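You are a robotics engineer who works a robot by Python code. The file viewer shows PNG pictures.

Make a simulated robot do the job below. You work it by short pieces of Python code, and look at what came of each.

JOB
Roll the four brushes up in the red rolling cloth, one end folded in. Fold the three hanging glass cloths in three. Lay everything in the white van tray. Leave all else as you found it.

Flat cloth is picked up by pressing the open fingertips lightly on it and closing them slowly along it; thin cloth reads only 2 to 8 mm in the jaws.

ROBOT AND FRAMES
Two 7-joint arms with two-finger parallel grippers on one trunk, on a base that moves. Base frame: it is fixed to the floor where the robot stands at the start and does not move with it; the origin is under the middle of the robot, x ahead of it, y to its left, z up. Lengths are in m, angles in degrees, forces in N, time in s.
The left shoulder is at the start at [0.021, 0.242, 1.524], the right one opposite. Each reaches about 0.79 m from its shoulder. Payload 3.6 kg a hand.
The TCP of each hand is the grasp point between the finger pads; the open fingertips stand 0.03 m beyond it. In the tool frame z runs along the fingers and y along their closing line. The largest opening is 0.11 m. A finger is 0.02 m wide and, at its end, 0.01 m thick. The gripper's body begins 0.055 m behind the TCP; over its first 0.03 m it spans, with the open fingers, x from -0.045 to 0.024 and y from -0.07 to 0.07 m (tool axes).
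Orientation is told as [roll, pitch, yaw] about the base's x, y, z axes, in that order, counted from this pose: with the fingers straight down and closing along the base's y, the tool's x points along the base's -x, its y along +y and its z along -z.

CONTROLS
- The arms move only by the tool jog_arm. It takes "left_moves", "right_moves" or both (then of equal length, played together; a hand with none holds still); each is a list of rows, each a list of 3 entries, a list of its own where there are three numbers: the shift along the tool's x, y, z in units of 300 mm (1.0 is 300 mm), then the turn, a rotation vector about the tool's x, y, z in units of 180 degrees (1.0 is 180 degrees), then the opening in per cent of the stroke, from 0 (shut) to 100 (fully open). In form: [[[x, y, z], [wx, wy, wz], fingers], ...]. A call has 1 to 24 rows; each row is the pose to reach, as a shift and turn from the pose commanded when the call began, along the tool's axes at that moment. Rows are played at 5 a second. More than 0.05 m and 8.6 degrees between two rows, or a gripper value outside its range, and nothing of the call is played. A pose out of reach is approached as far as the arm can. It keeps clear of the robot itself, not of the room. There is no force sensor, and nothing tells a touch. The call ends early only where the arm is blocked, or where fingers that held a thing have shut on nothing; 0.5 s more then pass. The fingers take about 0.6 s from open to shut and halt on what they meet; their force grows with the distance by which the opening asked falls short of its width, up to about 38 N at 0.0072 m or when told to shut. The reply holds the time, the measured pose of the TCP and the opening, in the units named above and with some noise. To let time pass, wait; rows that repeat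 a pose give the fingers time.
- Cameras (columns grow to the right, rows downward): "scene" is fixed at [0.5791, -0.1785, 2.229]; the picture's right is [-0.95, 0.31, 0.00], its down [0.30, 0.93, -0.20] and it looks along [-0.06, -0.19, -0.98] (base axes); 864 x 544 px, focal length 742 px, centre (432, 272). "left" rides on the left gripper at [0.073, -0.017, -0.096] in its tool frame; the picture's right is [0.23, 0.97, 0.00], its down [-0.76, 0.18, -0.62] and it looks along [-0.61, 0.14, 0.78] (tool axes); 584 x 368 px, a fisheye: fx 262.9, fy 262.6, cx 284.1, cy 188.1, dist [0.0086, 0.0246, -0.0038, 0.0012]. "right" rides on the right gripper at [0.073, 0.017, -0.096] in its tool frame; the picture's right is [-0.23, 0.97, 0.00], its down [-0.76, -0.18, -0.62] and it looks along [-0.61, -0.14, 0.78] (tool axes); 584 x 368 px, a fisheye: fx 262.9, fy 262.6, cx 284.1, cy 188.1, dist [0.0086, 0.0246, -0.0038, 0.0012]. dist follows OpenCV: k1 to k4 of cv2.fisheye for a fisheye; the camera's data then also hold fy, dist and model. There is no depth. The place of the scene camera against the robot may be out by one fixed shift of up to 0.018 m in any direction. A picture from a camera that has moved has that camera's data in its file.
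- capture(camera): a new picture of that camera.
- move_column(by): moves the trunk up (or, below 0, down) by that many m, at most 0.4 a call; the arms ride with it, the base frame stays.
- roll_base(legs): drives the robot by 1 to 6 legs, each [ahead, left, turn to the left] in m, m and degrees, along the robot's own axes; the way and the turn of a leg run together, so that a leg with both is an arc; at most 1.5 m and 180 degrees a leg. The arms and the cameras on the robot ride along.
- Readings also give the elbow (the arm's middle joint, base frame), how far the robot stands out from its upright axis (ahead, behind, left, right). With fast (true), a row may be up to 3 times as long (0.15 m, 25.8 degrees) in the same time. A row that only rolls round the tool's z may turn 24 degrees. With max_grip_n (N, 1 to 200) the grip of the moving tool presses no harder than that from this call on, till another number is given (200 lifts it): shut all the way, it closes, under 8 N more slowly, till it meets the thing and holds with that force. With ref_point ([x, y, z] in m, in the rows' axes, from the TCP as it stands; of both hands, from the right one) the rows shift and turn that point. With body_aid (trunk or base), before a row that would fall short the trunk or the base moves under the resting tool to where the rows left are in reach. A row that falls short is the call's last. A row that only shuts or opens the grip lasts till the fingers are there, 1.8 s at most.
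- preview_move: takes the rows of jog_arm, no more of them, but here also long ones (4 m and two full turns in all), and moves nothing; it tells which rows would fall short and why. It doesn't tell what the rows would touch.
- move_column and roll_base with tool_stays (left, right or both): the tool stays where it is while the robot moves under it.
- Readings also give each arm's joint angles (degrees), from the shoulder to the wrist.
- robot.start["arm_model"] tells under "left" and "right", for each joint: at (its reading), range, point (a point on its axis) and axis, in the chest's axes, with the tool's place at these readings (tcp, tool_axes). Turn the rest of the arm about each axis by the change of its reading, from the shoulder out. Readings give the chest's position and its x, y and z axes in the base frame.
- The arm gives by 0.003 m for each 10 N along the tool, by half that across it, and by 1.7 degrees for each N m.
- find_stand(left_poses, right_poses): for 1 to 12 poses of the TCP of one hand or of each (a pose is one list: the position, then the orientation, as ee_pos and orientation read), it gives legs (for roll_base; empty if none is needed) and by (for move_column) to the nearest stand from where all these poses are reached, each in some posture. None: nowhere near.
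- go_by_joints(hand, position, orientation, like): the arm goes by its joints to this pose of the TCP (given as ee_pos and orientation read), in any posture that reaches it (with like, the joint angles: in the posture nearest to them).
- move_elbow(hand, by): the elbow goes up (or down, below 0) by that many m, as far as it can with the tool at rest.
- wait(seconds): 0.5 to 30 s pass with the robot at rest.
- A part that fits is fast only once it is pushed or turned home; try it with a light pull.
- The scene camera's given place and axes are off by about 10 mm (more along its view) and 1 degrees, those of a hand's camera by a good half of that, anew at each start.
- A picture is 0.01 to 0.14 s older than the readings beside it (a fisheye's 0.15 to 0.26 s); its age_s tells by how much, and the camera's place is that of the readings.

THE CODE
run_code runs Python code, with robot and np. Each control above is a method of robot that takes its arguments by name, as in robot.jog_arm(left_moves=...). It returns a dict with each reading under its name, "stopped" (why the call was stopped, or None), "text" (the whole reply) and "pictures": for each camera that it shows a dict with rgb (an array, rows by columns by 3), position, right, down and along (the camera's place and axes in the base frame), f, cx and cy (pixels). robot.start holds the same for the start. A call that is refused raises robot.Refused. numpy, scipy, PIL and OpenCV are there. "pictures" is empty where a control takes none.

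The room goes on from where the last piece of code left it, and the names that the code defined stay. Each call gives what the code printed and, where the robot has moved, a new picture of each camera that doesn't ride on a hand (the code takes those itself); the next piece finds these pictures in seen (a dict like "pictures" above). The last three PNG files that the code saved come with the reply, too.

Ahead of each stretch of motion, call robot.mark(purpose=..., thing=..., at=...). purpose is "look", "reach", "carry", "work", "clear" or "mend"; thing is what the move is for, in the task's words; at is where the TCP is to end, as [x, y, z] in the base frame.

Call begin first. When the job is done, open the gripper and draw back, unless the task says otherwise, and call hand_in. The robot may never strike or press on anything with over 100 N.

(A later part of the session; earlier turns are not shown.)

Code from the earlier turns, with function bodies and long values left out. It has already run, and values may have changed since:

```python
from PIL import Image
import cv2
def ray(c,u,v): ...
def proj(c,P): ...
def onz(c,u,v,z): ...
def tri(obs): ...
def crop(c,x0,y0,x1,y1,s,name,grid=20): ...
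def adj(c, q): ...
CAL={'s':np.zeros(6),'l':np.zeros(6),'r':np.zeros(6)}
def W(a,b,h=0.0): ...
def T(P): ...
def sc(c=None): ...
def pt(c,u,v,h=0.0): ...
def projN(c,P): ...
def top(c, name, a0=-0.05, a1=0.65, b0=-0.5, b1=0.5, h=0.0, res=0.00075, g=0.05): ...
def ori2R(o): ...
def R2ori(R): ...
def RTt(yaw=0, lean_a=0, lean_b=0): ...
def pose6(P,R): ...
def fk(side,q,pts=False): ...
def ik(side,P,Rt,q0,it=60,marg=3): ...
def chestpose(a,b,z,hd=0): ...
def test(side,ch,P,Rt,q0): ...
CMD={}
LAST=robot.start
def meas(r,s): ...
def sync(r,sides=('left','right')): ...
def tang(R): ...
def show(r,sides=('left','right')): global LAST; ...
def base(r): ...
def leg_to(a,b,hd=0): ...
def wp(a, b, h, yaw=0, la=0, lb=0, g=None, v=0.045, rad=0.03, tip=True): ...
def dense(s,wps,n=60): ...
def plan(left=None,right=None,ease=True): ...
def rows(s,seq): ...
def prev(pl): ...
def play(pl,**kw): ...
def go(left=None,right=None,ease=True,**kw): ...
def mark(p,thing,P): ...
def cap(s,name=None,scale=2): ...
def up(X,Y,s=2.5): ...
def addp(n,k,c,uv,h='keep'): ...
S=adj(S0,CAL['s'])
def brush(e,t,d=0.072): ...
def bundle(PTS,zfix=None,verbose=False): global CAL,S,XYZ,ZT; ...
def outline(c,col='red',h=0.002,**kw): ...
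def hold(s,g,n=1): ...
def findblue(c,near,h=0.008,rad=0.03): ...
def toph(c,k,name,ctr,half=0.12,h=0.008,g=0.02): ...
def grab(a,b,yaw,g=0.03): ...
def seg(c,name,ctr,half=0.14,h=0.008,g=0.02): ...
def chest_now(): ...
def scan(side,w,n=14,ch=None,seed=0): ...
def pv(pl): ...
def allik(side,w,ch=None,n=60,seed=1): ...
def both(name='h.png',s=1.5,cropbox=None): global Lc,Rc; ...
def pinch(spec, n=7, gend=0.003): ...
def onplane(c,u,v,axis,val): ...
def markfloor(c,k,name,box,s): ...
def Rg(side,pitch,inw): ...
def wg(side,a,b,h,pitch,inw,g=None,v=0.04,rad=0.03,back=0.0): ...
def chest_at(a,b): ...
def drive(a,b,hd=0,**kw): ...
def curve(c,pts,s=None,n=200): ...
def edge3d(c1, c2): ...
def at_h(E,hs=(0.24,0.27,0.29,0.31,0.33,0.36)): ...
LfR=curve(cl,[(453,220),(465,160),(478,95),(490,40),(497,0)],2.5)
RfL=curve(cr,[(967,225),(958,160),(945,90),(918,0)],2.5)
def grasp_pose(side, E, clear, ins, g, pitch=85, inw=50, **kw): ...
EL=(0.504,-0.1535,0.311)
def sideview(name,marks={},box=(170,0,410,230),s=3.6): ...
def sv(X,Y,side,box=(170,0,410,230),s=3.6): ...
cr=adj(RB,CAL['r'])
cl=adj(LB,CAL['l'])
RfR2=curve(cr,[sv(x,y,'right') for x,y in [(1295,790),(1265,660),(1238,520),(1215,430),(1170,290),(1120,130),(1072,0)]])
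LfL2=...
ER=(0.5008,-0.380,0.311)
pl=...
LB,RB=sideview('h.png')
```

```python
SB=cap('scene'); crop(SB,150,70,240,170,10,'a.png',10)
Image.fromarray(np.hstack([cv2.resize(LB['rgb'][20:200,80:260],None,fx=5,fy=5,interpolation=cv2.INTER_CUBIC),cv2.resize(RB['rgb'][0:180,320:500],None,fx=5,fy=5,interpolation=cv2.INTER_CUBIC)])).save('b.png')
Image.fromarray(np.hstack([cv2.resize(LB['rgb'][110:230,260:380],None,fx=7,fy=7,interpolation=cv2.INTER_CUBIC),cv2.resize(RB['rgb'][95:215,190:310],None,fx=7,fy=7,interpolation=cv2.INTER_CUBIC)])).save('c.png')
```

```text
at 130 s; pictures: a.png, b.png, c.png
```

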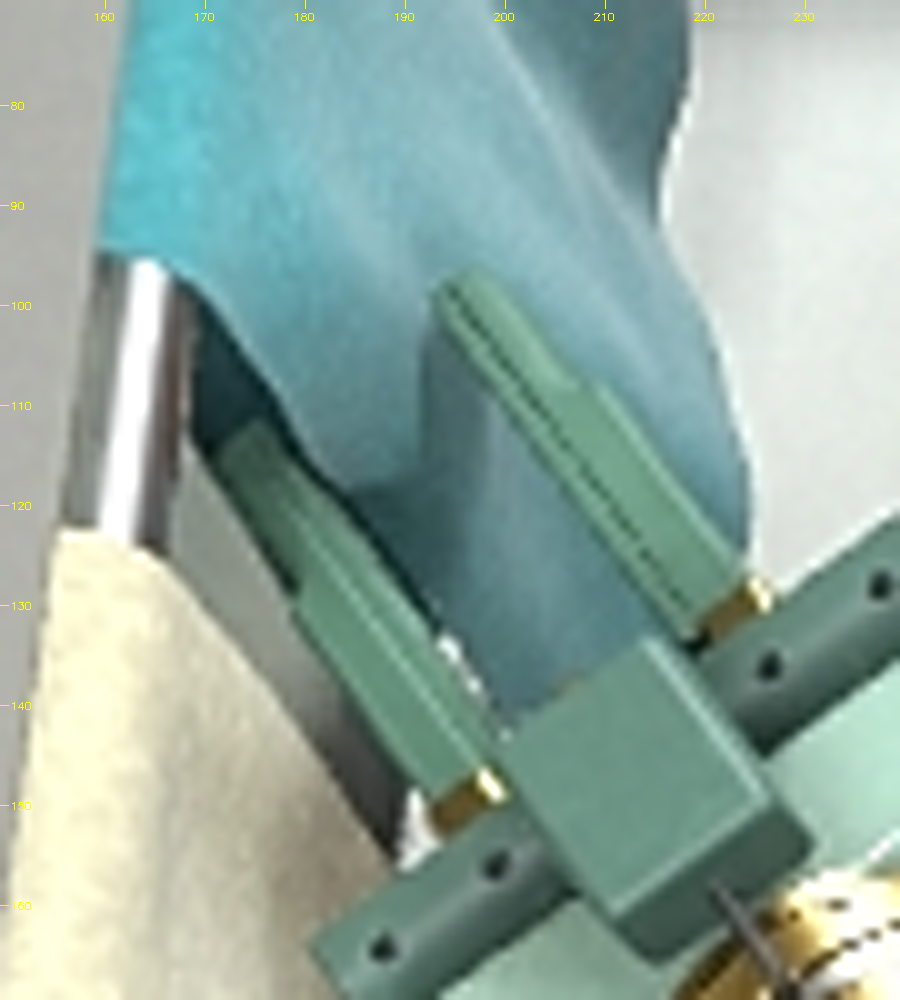

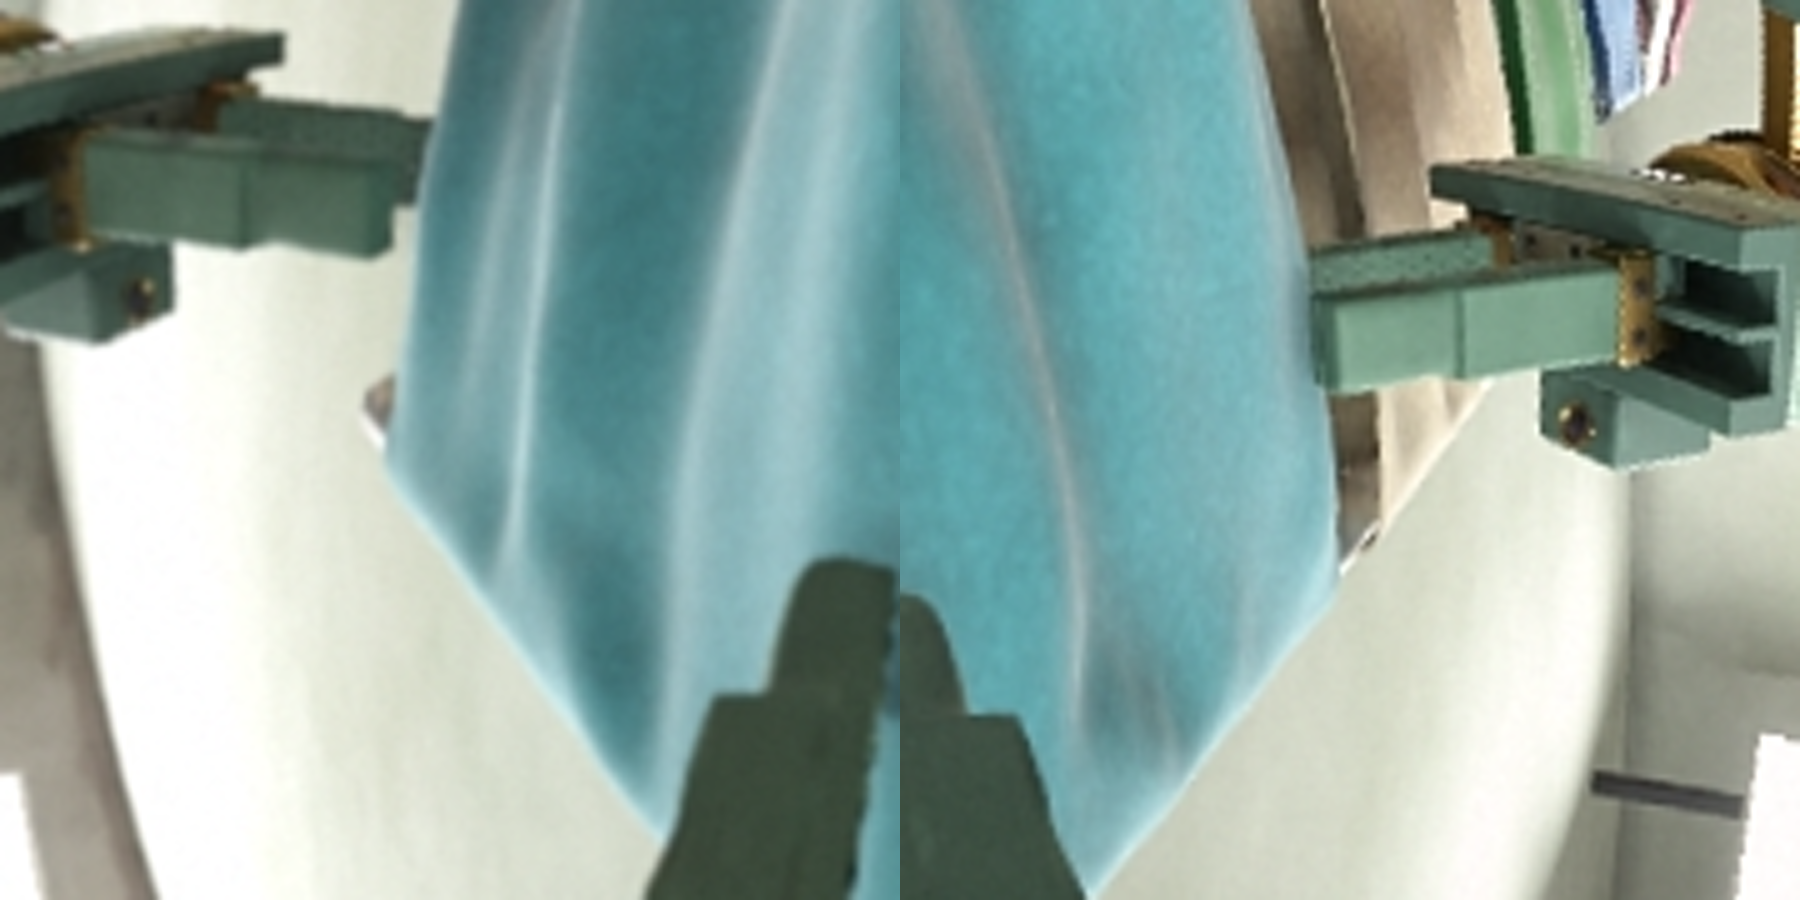

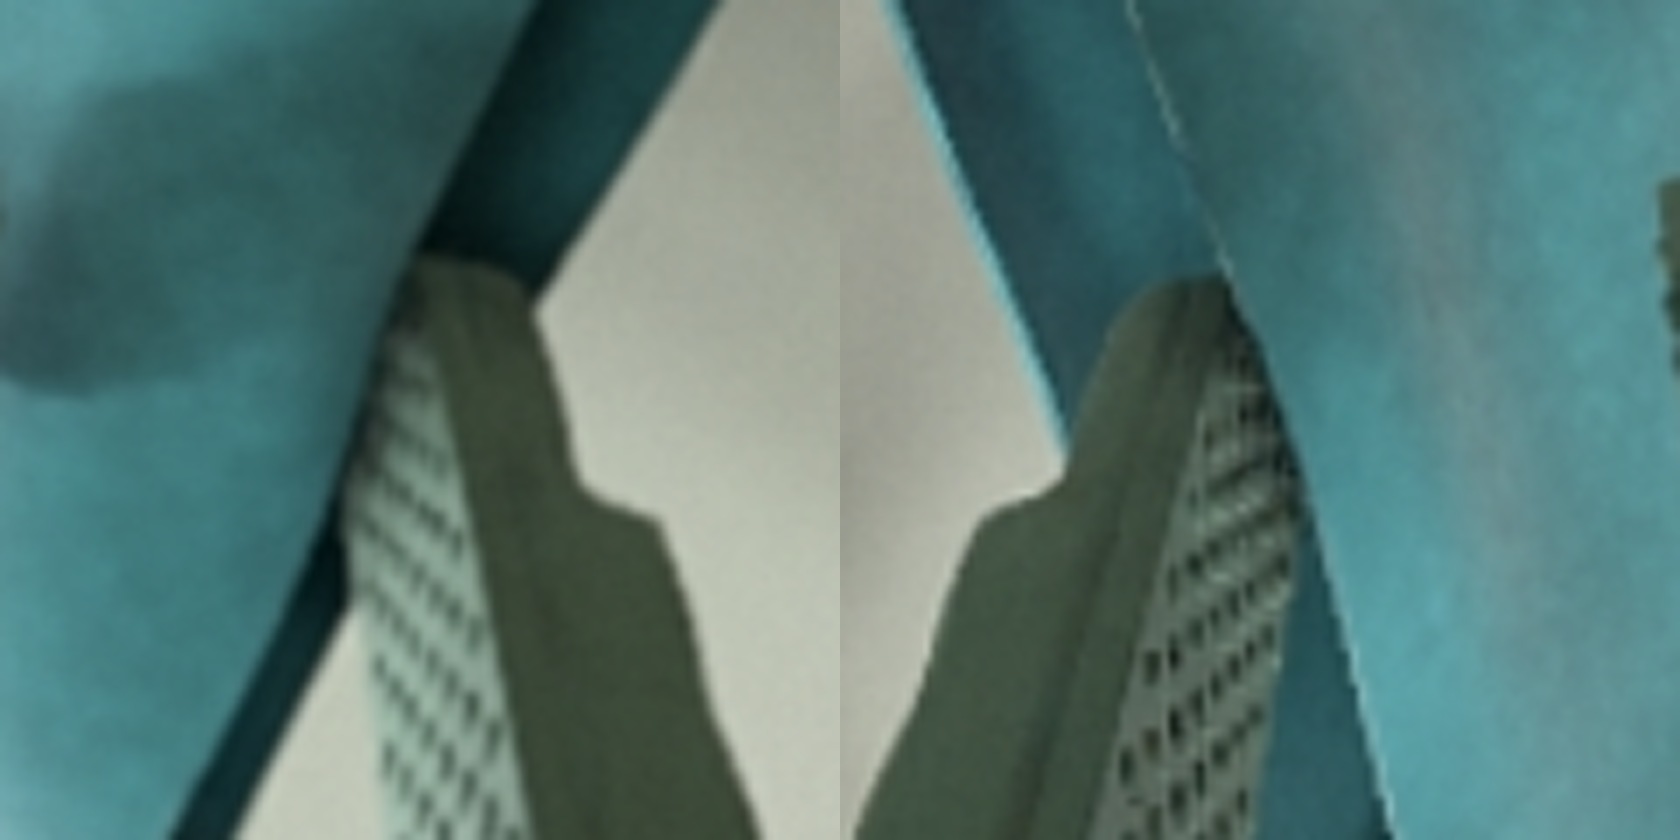

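```python
def close_side(shift=0.009,g0=0.03,n=4):
    out={}
    for sd in ('left','right'):
        P,Rm=CMD[sd]; sg=1 if sd=='left' else -1; d=sg*Rm[:,1]*shift
        out[sd]=[(P+d*k/n,Rm,g0*(1-k/n)) for k in range(1,n+1)]; out[sd].append(out[sd][-1])
    return out
pl=close_side(); mark('reach','teal glass cloth',pl['left'][-1][0]); r=play(pl,max_grip_n=200)
LB,RB=sideview('h.png',box=(120,0,460,230),s=2.6)
def tip(sd): P,Rm=CMD[sd]; return T(P+0.03*Rm[:,2])
print(tip('left'),tip('right'))
```

```text
left T [ 0.4926 -0.1472  0.3125] ang [-83.5  39.8 -85.8] w 0.0077 | meas-cmd mm [ 0.7 -0.5  0.4] deg [ 0. -0. -0.] q [58, 18, -33, 57, 119, -42, -55]
right T [ 0.4907 -0.3891  0.3115] ang [83.2 39.7 85.5] w 0.0018 | meas-cmd mm [ 0.5 -1.1 -0.4] deg [-0.2  0.2  0.1] q [57, 17, -30, 55, 119, -46, -55]
[ 0.5111 -0.1697  0.3104] [ 0.5094 -0.365   0.3102]
at 131 s; pictures: scene, h.png
```

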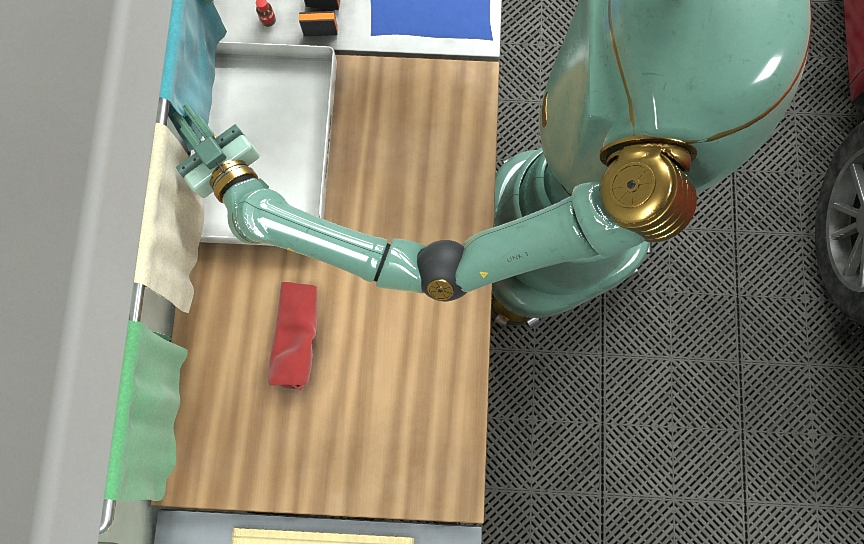

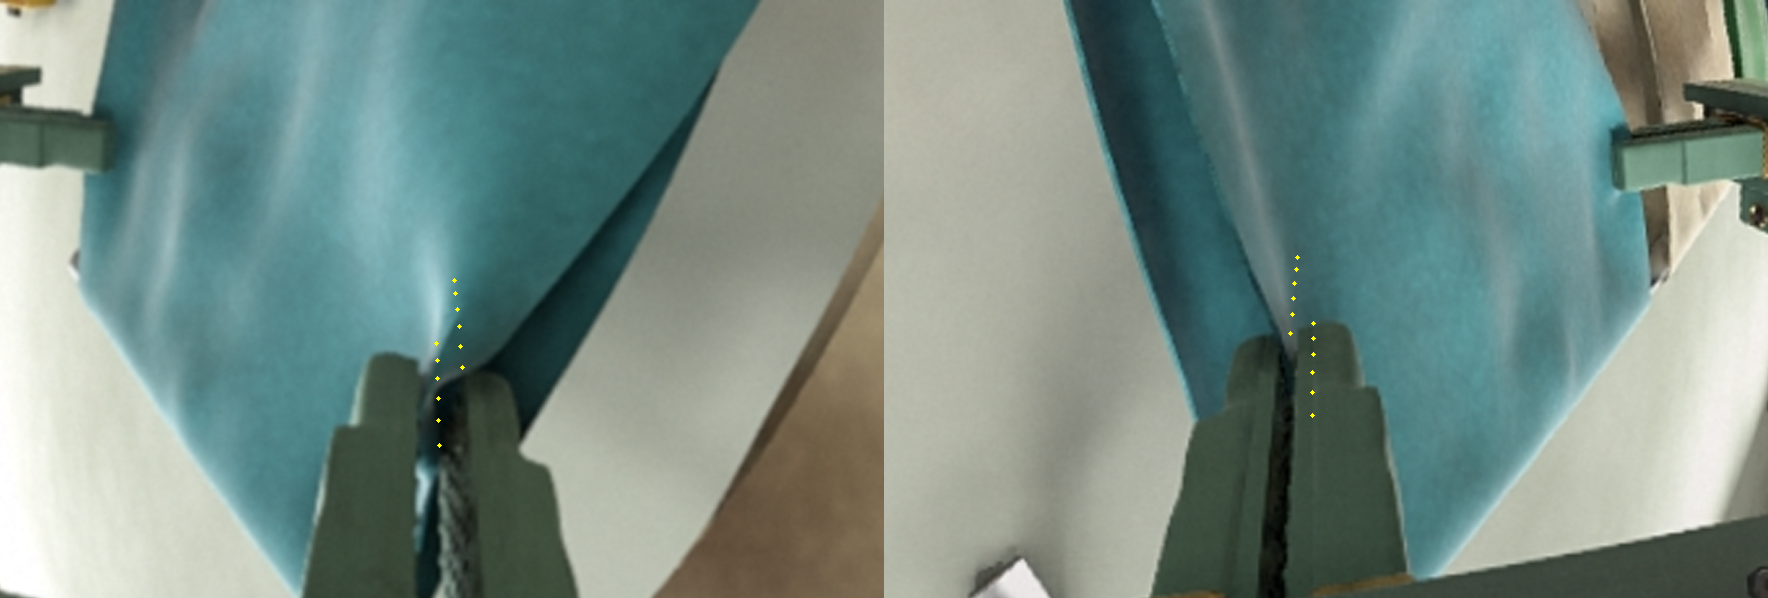

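```python
r=robot.capture(camera='left'); print(r['left_width'],r['right_width']); LB=r['pictures']['left']
crop(LB,245,100,345,230,8,'a.png',0); SB=cap('scene'); crop(SB,150,70,240,170,10,'b.png',10); RB=cap('right'); crop(RB,370,10,470,120,8,'c.png',0)
```

```text
Traceback (most recent call last):
  File "code73", line 2, in <module>
    r=robot.capture(camera='left'); print(r['left_width'],r['right_width']); LB=r['pictures']['left']
                                          ~^^^^^^^^^^^^^^
KeyError: 'left_width'
at 132 s; pictures: none, as the robot has not moved
```

```python
LB=cap('left'); r=LAST
crop(LB,245,100,345,230,8,'a.png',0); SB=cap('scene'); crop(SB,150,70,240,170,10,'b.png',10); RB=cap('right'); crop(RB,370,10,470,120,8,'c.png',0)
```

```text
at 132 s; pictures: a.png, b.png, c.png
```

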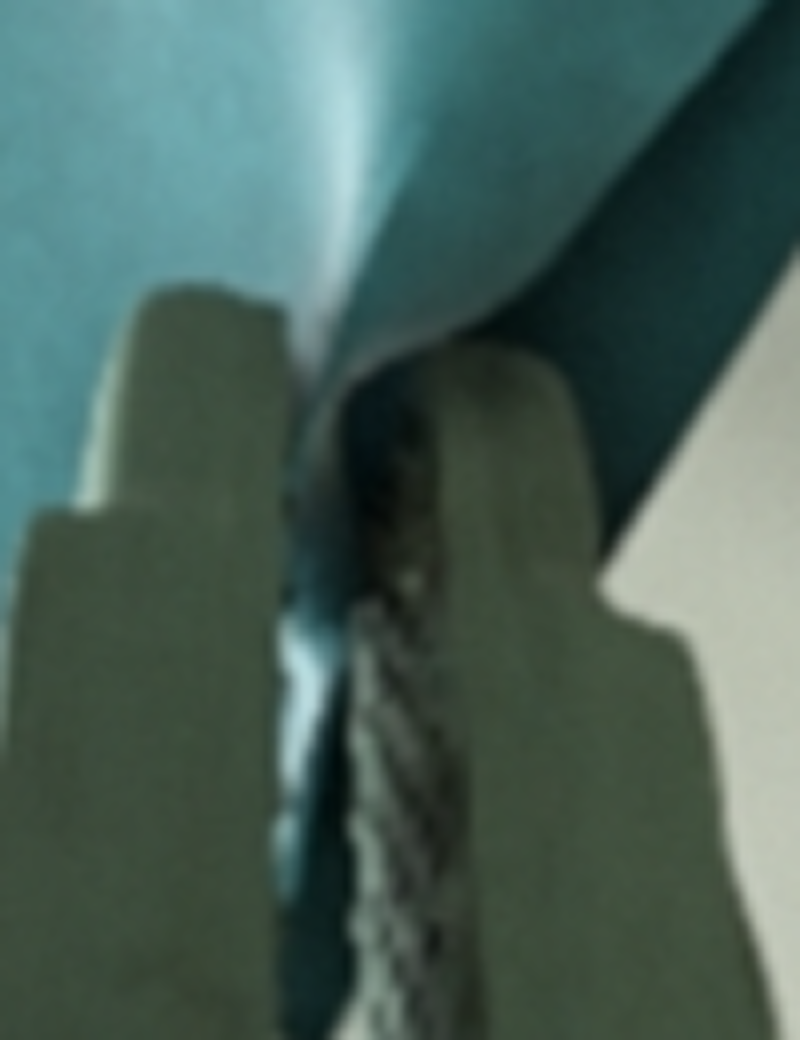

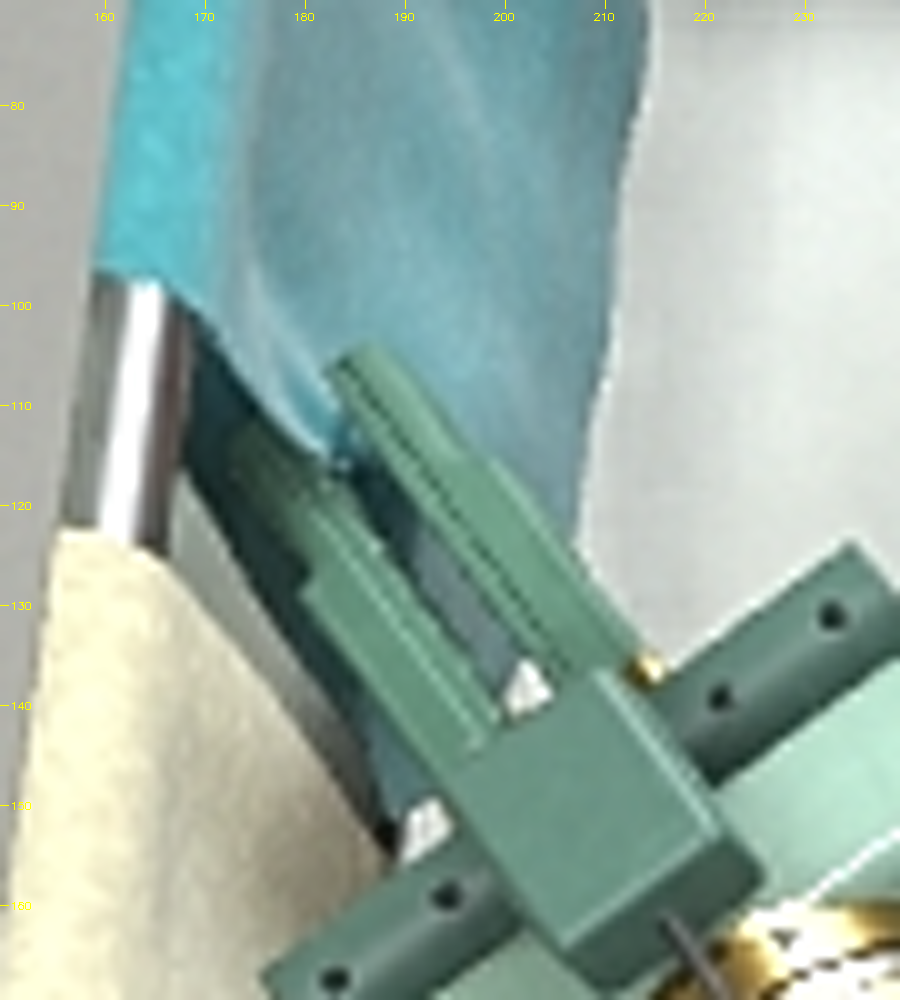

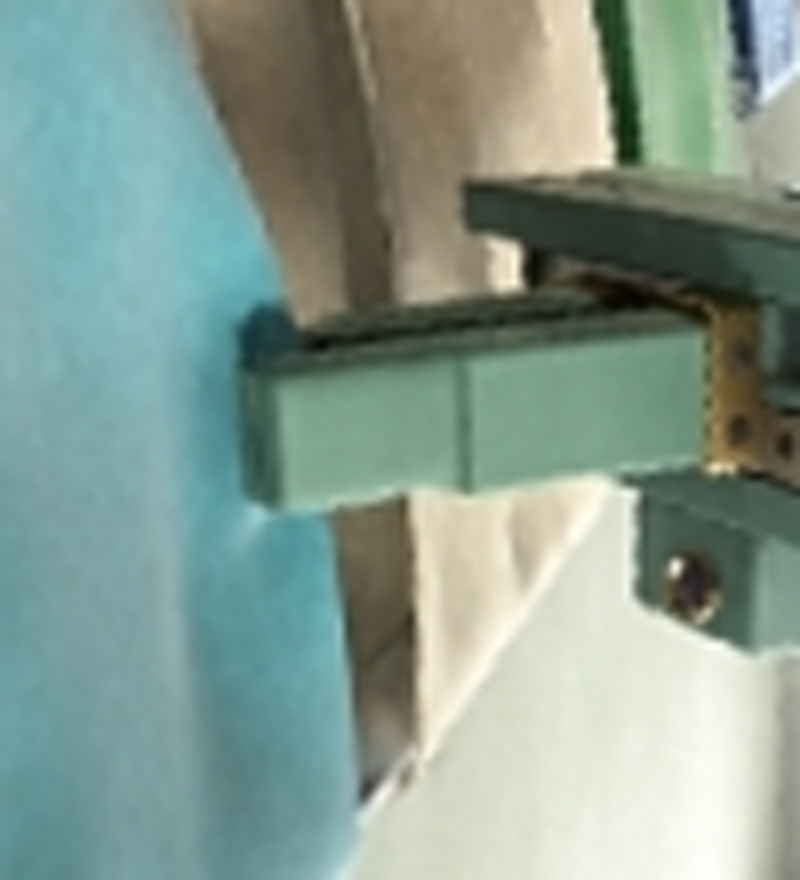

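```python
P,Rm=CMD['left']; y=Rm[:,1]; z=Rm[:,2]
mark('mend','teal glass cloth',P)
r=play({'left':[(P-0.003*y,Rm,0.02),(P-0.003*y+0.002*z,Rm,0.02)]})
La=cap('left'); crop(La,235,90,355,230,6,'a.png',0)
r=play({'left':[(P+0.002*z,Rm,0.012),(P+0.002*y+0.002*z,Rm,0.006),(P+0.003*y+0.002*z,Rm,0.0),(P+0.003*y+0.002*z,Rm,0.0)]})
La=cap('left'); crop(La,235,90,355,230,6,'b.png',0); print(tip('left'),tip('right'))
```

```text
left T [ 0.4907 -0.1507  0.3129] ang [-83.5  39.8 -85.8] w 0.0196 | meas-cmd mm [-0.1 -0.5  0.7] deg [-0. -0.  0.] q [57, 18, -34, 58, 118, -41, -54]
left T [ 0.4956 -0.1468  0.3125] ang [-83.4  39.8 -85.7] w 0.0021 | meas-cmd mm [ 0.2 -0.4  0.8] deg [-0.   0.1  0. ] q [58, 17, -33, 55, 119, -43, -55]
[ 0.5146 -0.1693  0.3101] [ 0.5094 -0.365   0.3102]
at 135 s; pictures: scene, a.png, b.png
```

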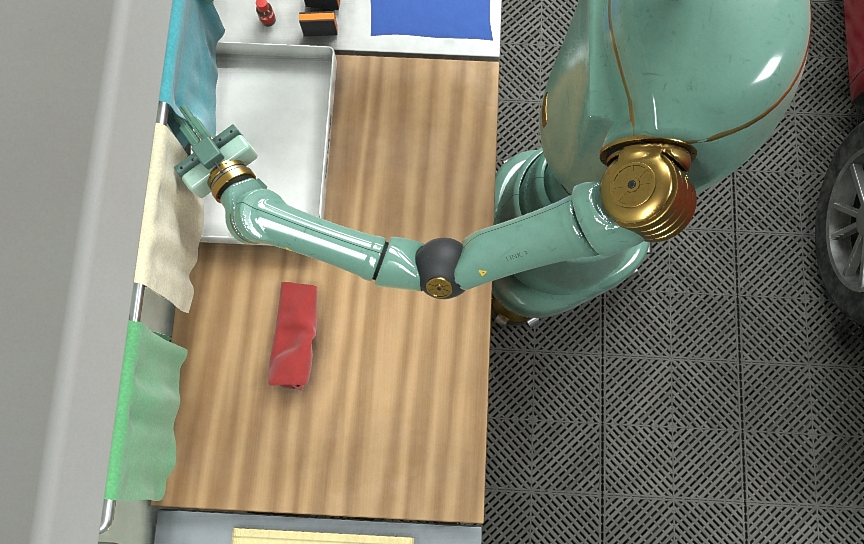

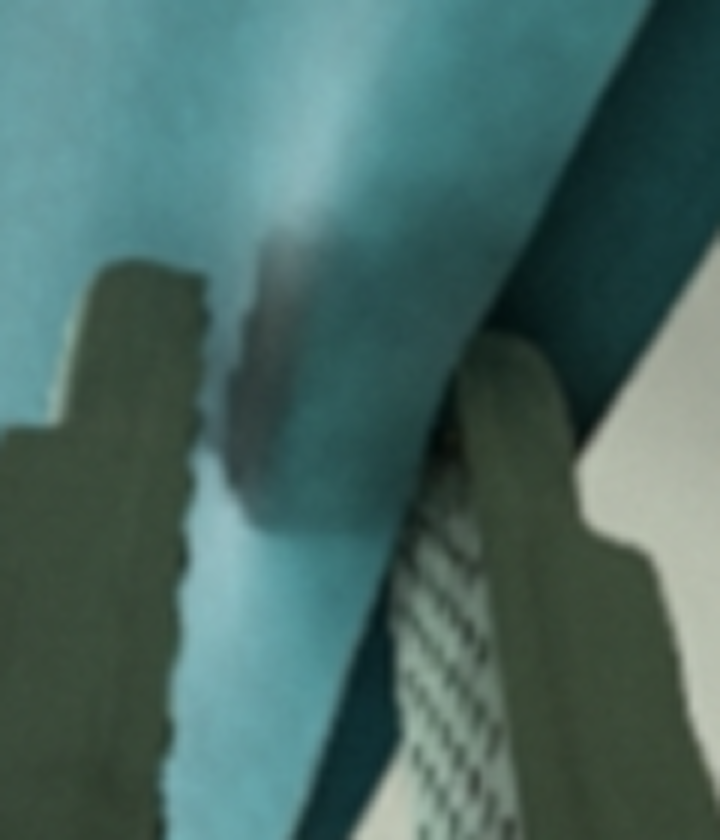

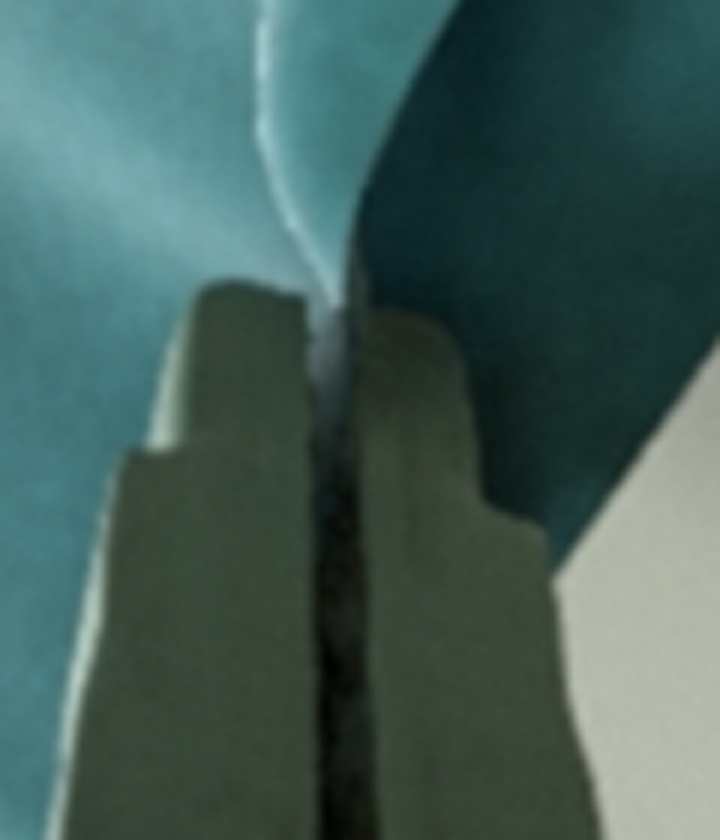

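```python
both(s=1.6); SB=cap('scene'); crop(SB,140,0,260,200,5,'b.png',10)
```

```text
at 137 s; pictures: h.png, b.png
```

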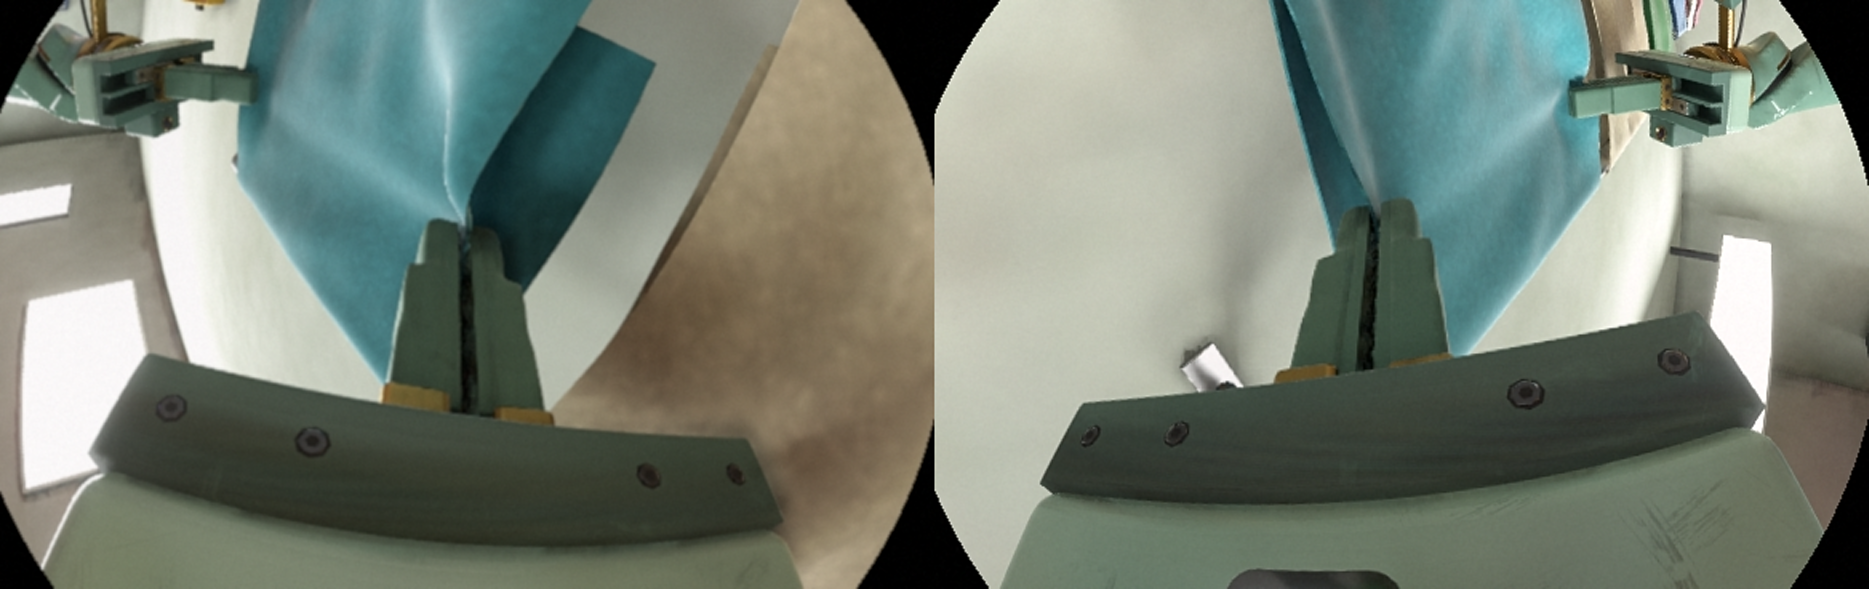

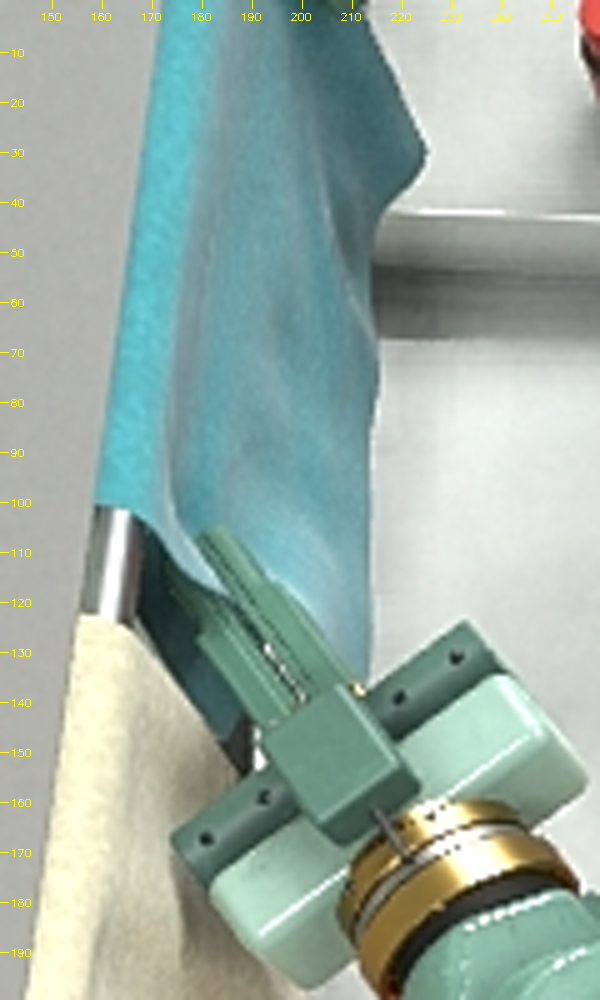

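```python
def pair(pts,sep):
    # pts: (a, b centre, h, pitch, inward, speed, radius); the right arm reads a few mm high
    Lw=[wg('left',a,b+sep/2,h,pi,inw,v=v,rad=rad) for a,b,h,pi,inw,v,rad in pts]
    Rw=[wg('right',a+RO[0],b-sep/2,h+RO[1],pi,inw,v=v,rad=rad) for a,b,h,pi,inw,v,rad in pts]
    return Lw,Rw
RO=[0.0,0.002]; SEP=0.1945; bc=-0.2672
pl=plan(*pair([(0.475,bc,0.335,76,47,0.02,0.03),(0.41,bc,0.45,62,42,0.03,0.06),(0.355,bc,0.53,58,38,0.025,0.03),(0.335,bc+0.01,0.48,52,36,0.02,0.04),(0.365,-0.238,0.33,45,34,0.03,0.0)],SEP))
t=pv(pl); print(len(pl['left']),t)
if t.startswith('every'):
    mark('carry','teal glass cloth',pl['left'][-1][0]); r=play(pl); both(s=1.6)
```

```text
19 every row is in reach
left T [ 0.3469 -0.1245  0.3478] ang [-29.2  35.9 -43.7] w 0.0021 | meas-cmd mm [-0.5 -0.5  0.2] deg [-0.1 -0.   0. ] q [76, 49, -67, 107, 84, -58, 60]
right T [ 0.348  -0.3521  0.3487] ang [29.5 35.9 43.7] w 0.0018 | meas-cmd mm [ 0.6 -0.1 -0.9] deg [-0.1 -0.2  0.1] q [75, 41, -66, 106, 79, -62, 65]
at 141 s; pictures: scene, h.png
```

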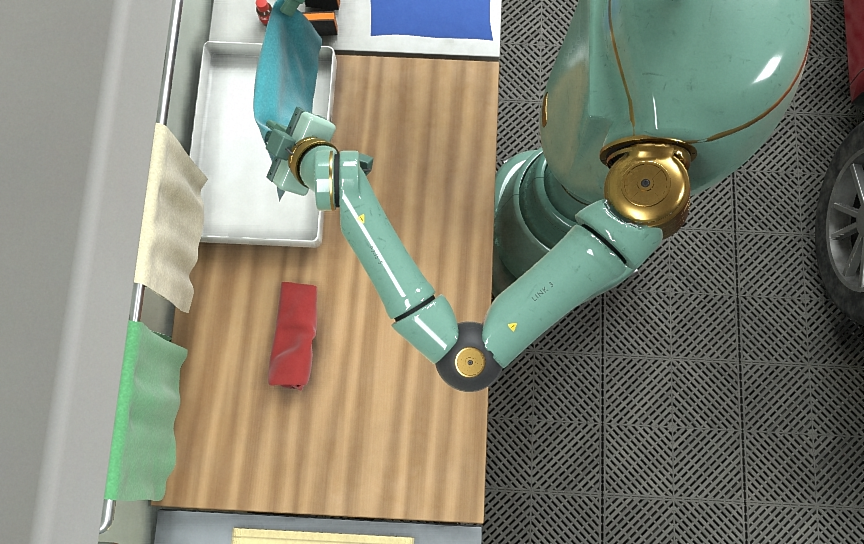

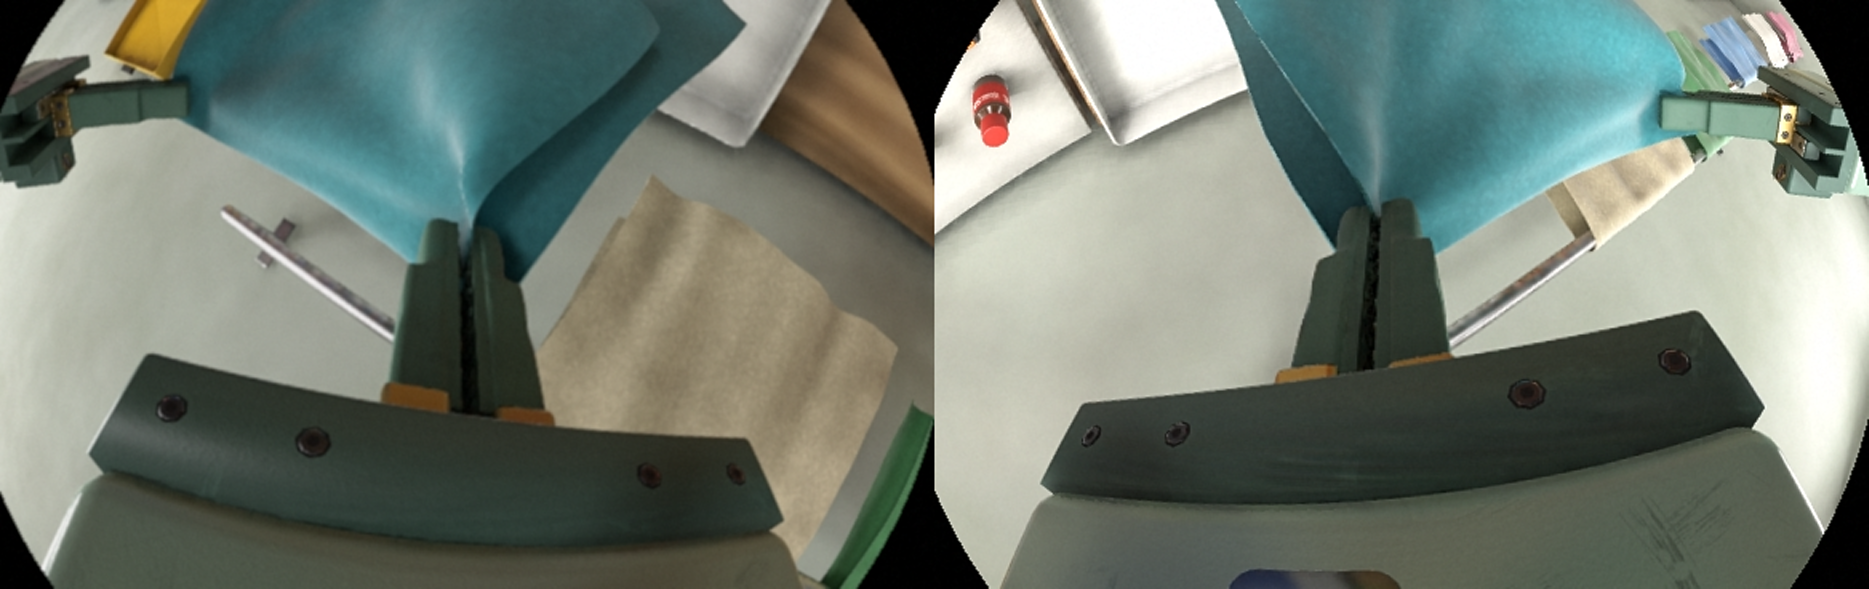

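```python
SB=cap('scene'); crop(SB,220,0,380,220,5,'b.png',10); Lc=cap('left','l.png',2.5); Rc=cap('right','r.png',2.5)
```

```text
at 144 s; pictures: b.png, l.png, r.png
```

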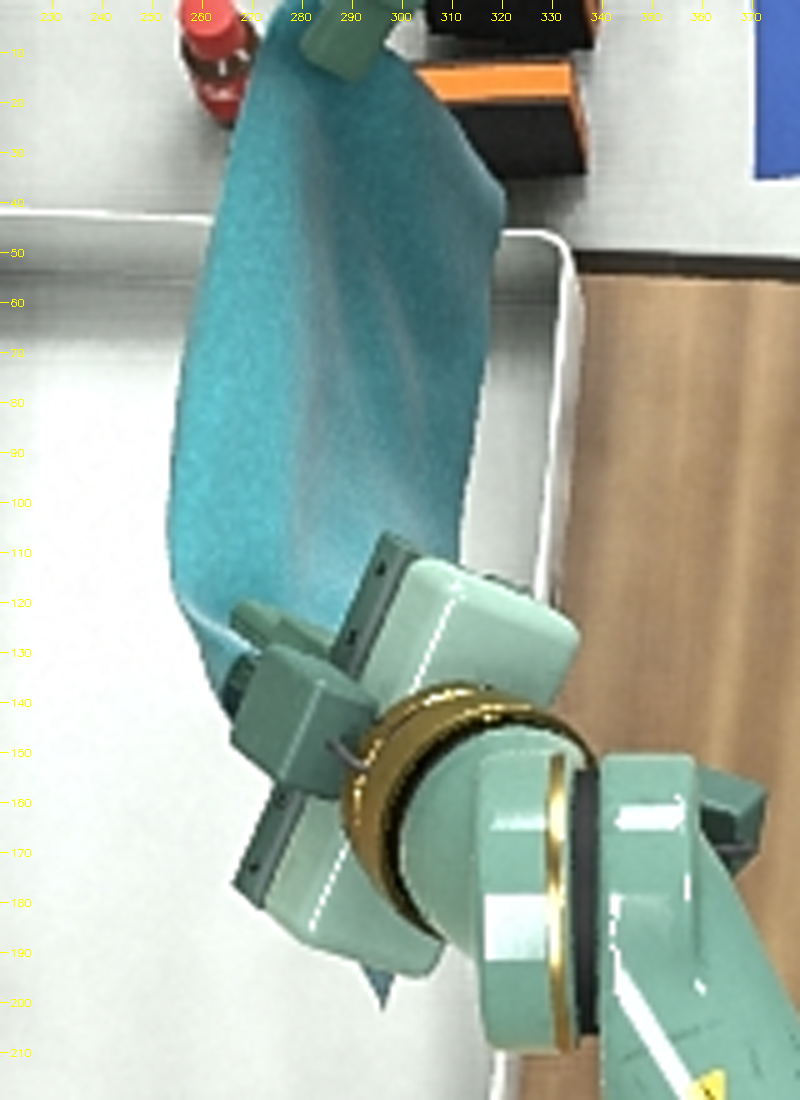

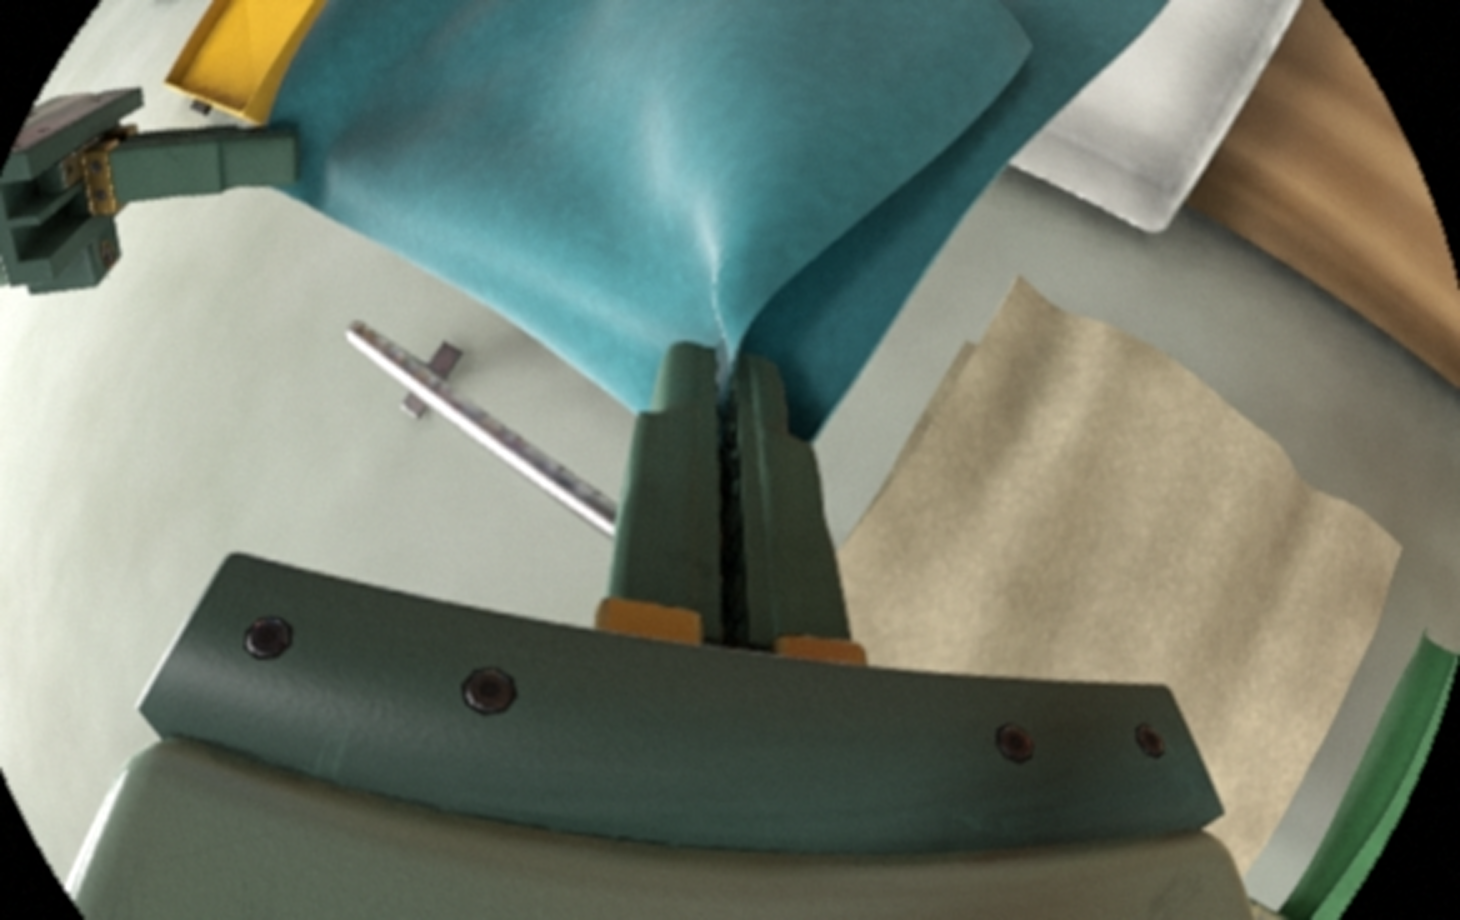

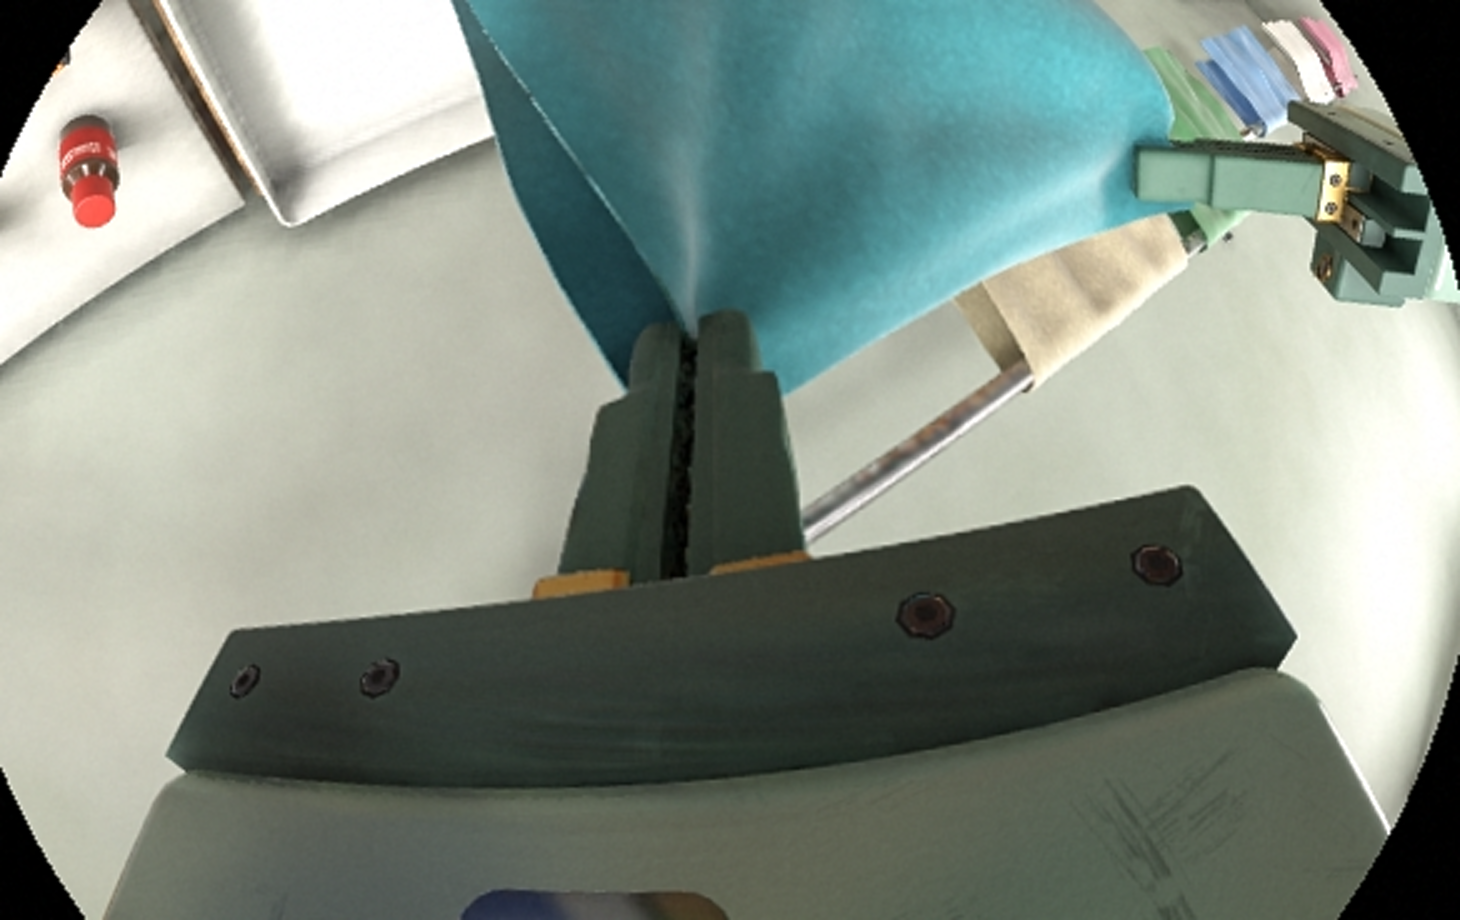

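```python
for h in (0.075,0.09,0.105): print('s3 left',onplane(S,296,201,2,h))
for h in (0.21,0.22,0.23): print('s1 right',onplane(S,320.5,39,2,h),'s1 left',onplane(adj(Lc,CAL['l']),*up(1031,45),2,h))
print('fold back',onplane(S,254,105,2,0.315),onplane(S,266,30,2,0.315))
cl=adj(Lc,CAL['l']); cr=adj(Rc,CAL['r'])
print('tray far-left top corner',T(tri([(cl,*up(1158,231)),(S,191,236)])[0]), onplane(cl,*up(1158,231),2,0.05), 'far right',onplane(cr,*up(290,225),2,0.052),onplane(S,204,42,2,0.05))
```

```text
s3 left [ 0.3697 -0.1042  0.075 ]
s3 left [ 0.3666 -0.0996  0.09  ]
s3 left [ 0.3635 -0.095   0.105 ]
s1 right [ 0.3272 -0.3578  0.21  ] s1 left [ 0.351 -0.118  0.21 ]
s1 right [ 0.3252 -0.3522  0.22  ] s1 left [ 0.343  -0.1159  0.22  ]
s1 right [ 0.3233 -0.3467  0.23  ] s1 left [ 0.335  -0.1139  0.23  ]
fold back [ 0.3997 -0.1817  0.315 ] [ 0.3943 -0.31    0.315 ]
tray far-left top corner [ 0.5647 -0.0372  0.0548] [ 0.5748 -0.0409  0.05  ] far right [ 0.59   -0.4232  0.052 ] [ 0.5867 -0.4272  0.05  ]
at 144 s; pictures: none, as the robot has not moved
```

```python
bc=-0.238
pl=plan(*pair([(0.368,bc,0.265,22,32,0.015,0.0)],SEP))
mark('carry','teal glass cloth',pl['left'][-1][0]); r=play(pl)
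SB=cap('scene'); crop(SB,220,0,380,240,4.5,'b.png',10); Lc=cap('left','l.png',2.5); Rc=cap('right','r.png',2.5)
```

```text
left T [ 0.3584 -0.1259  0.2895] ang [-12.3  18.4 -34. ] w 0.0021 | meas-cmd mm [-0.  -1.   0.9] deg [ 0.1 -0.  -0.3] q [79, 41, -72, 90, 107, -72, 58]
right T [ 0.3592 -0.3516  0.2907] ang [12.2 18.6 34.2] w 0.0018 | meas-cmd mm [ 0.8 -0.4  0.1] deg [ 0.2 -0.1  0.1] q [78, 34, -70, 88, 103, -74, 63]
at 146 s; pictures: scene, b.png, l.png, r.png
```

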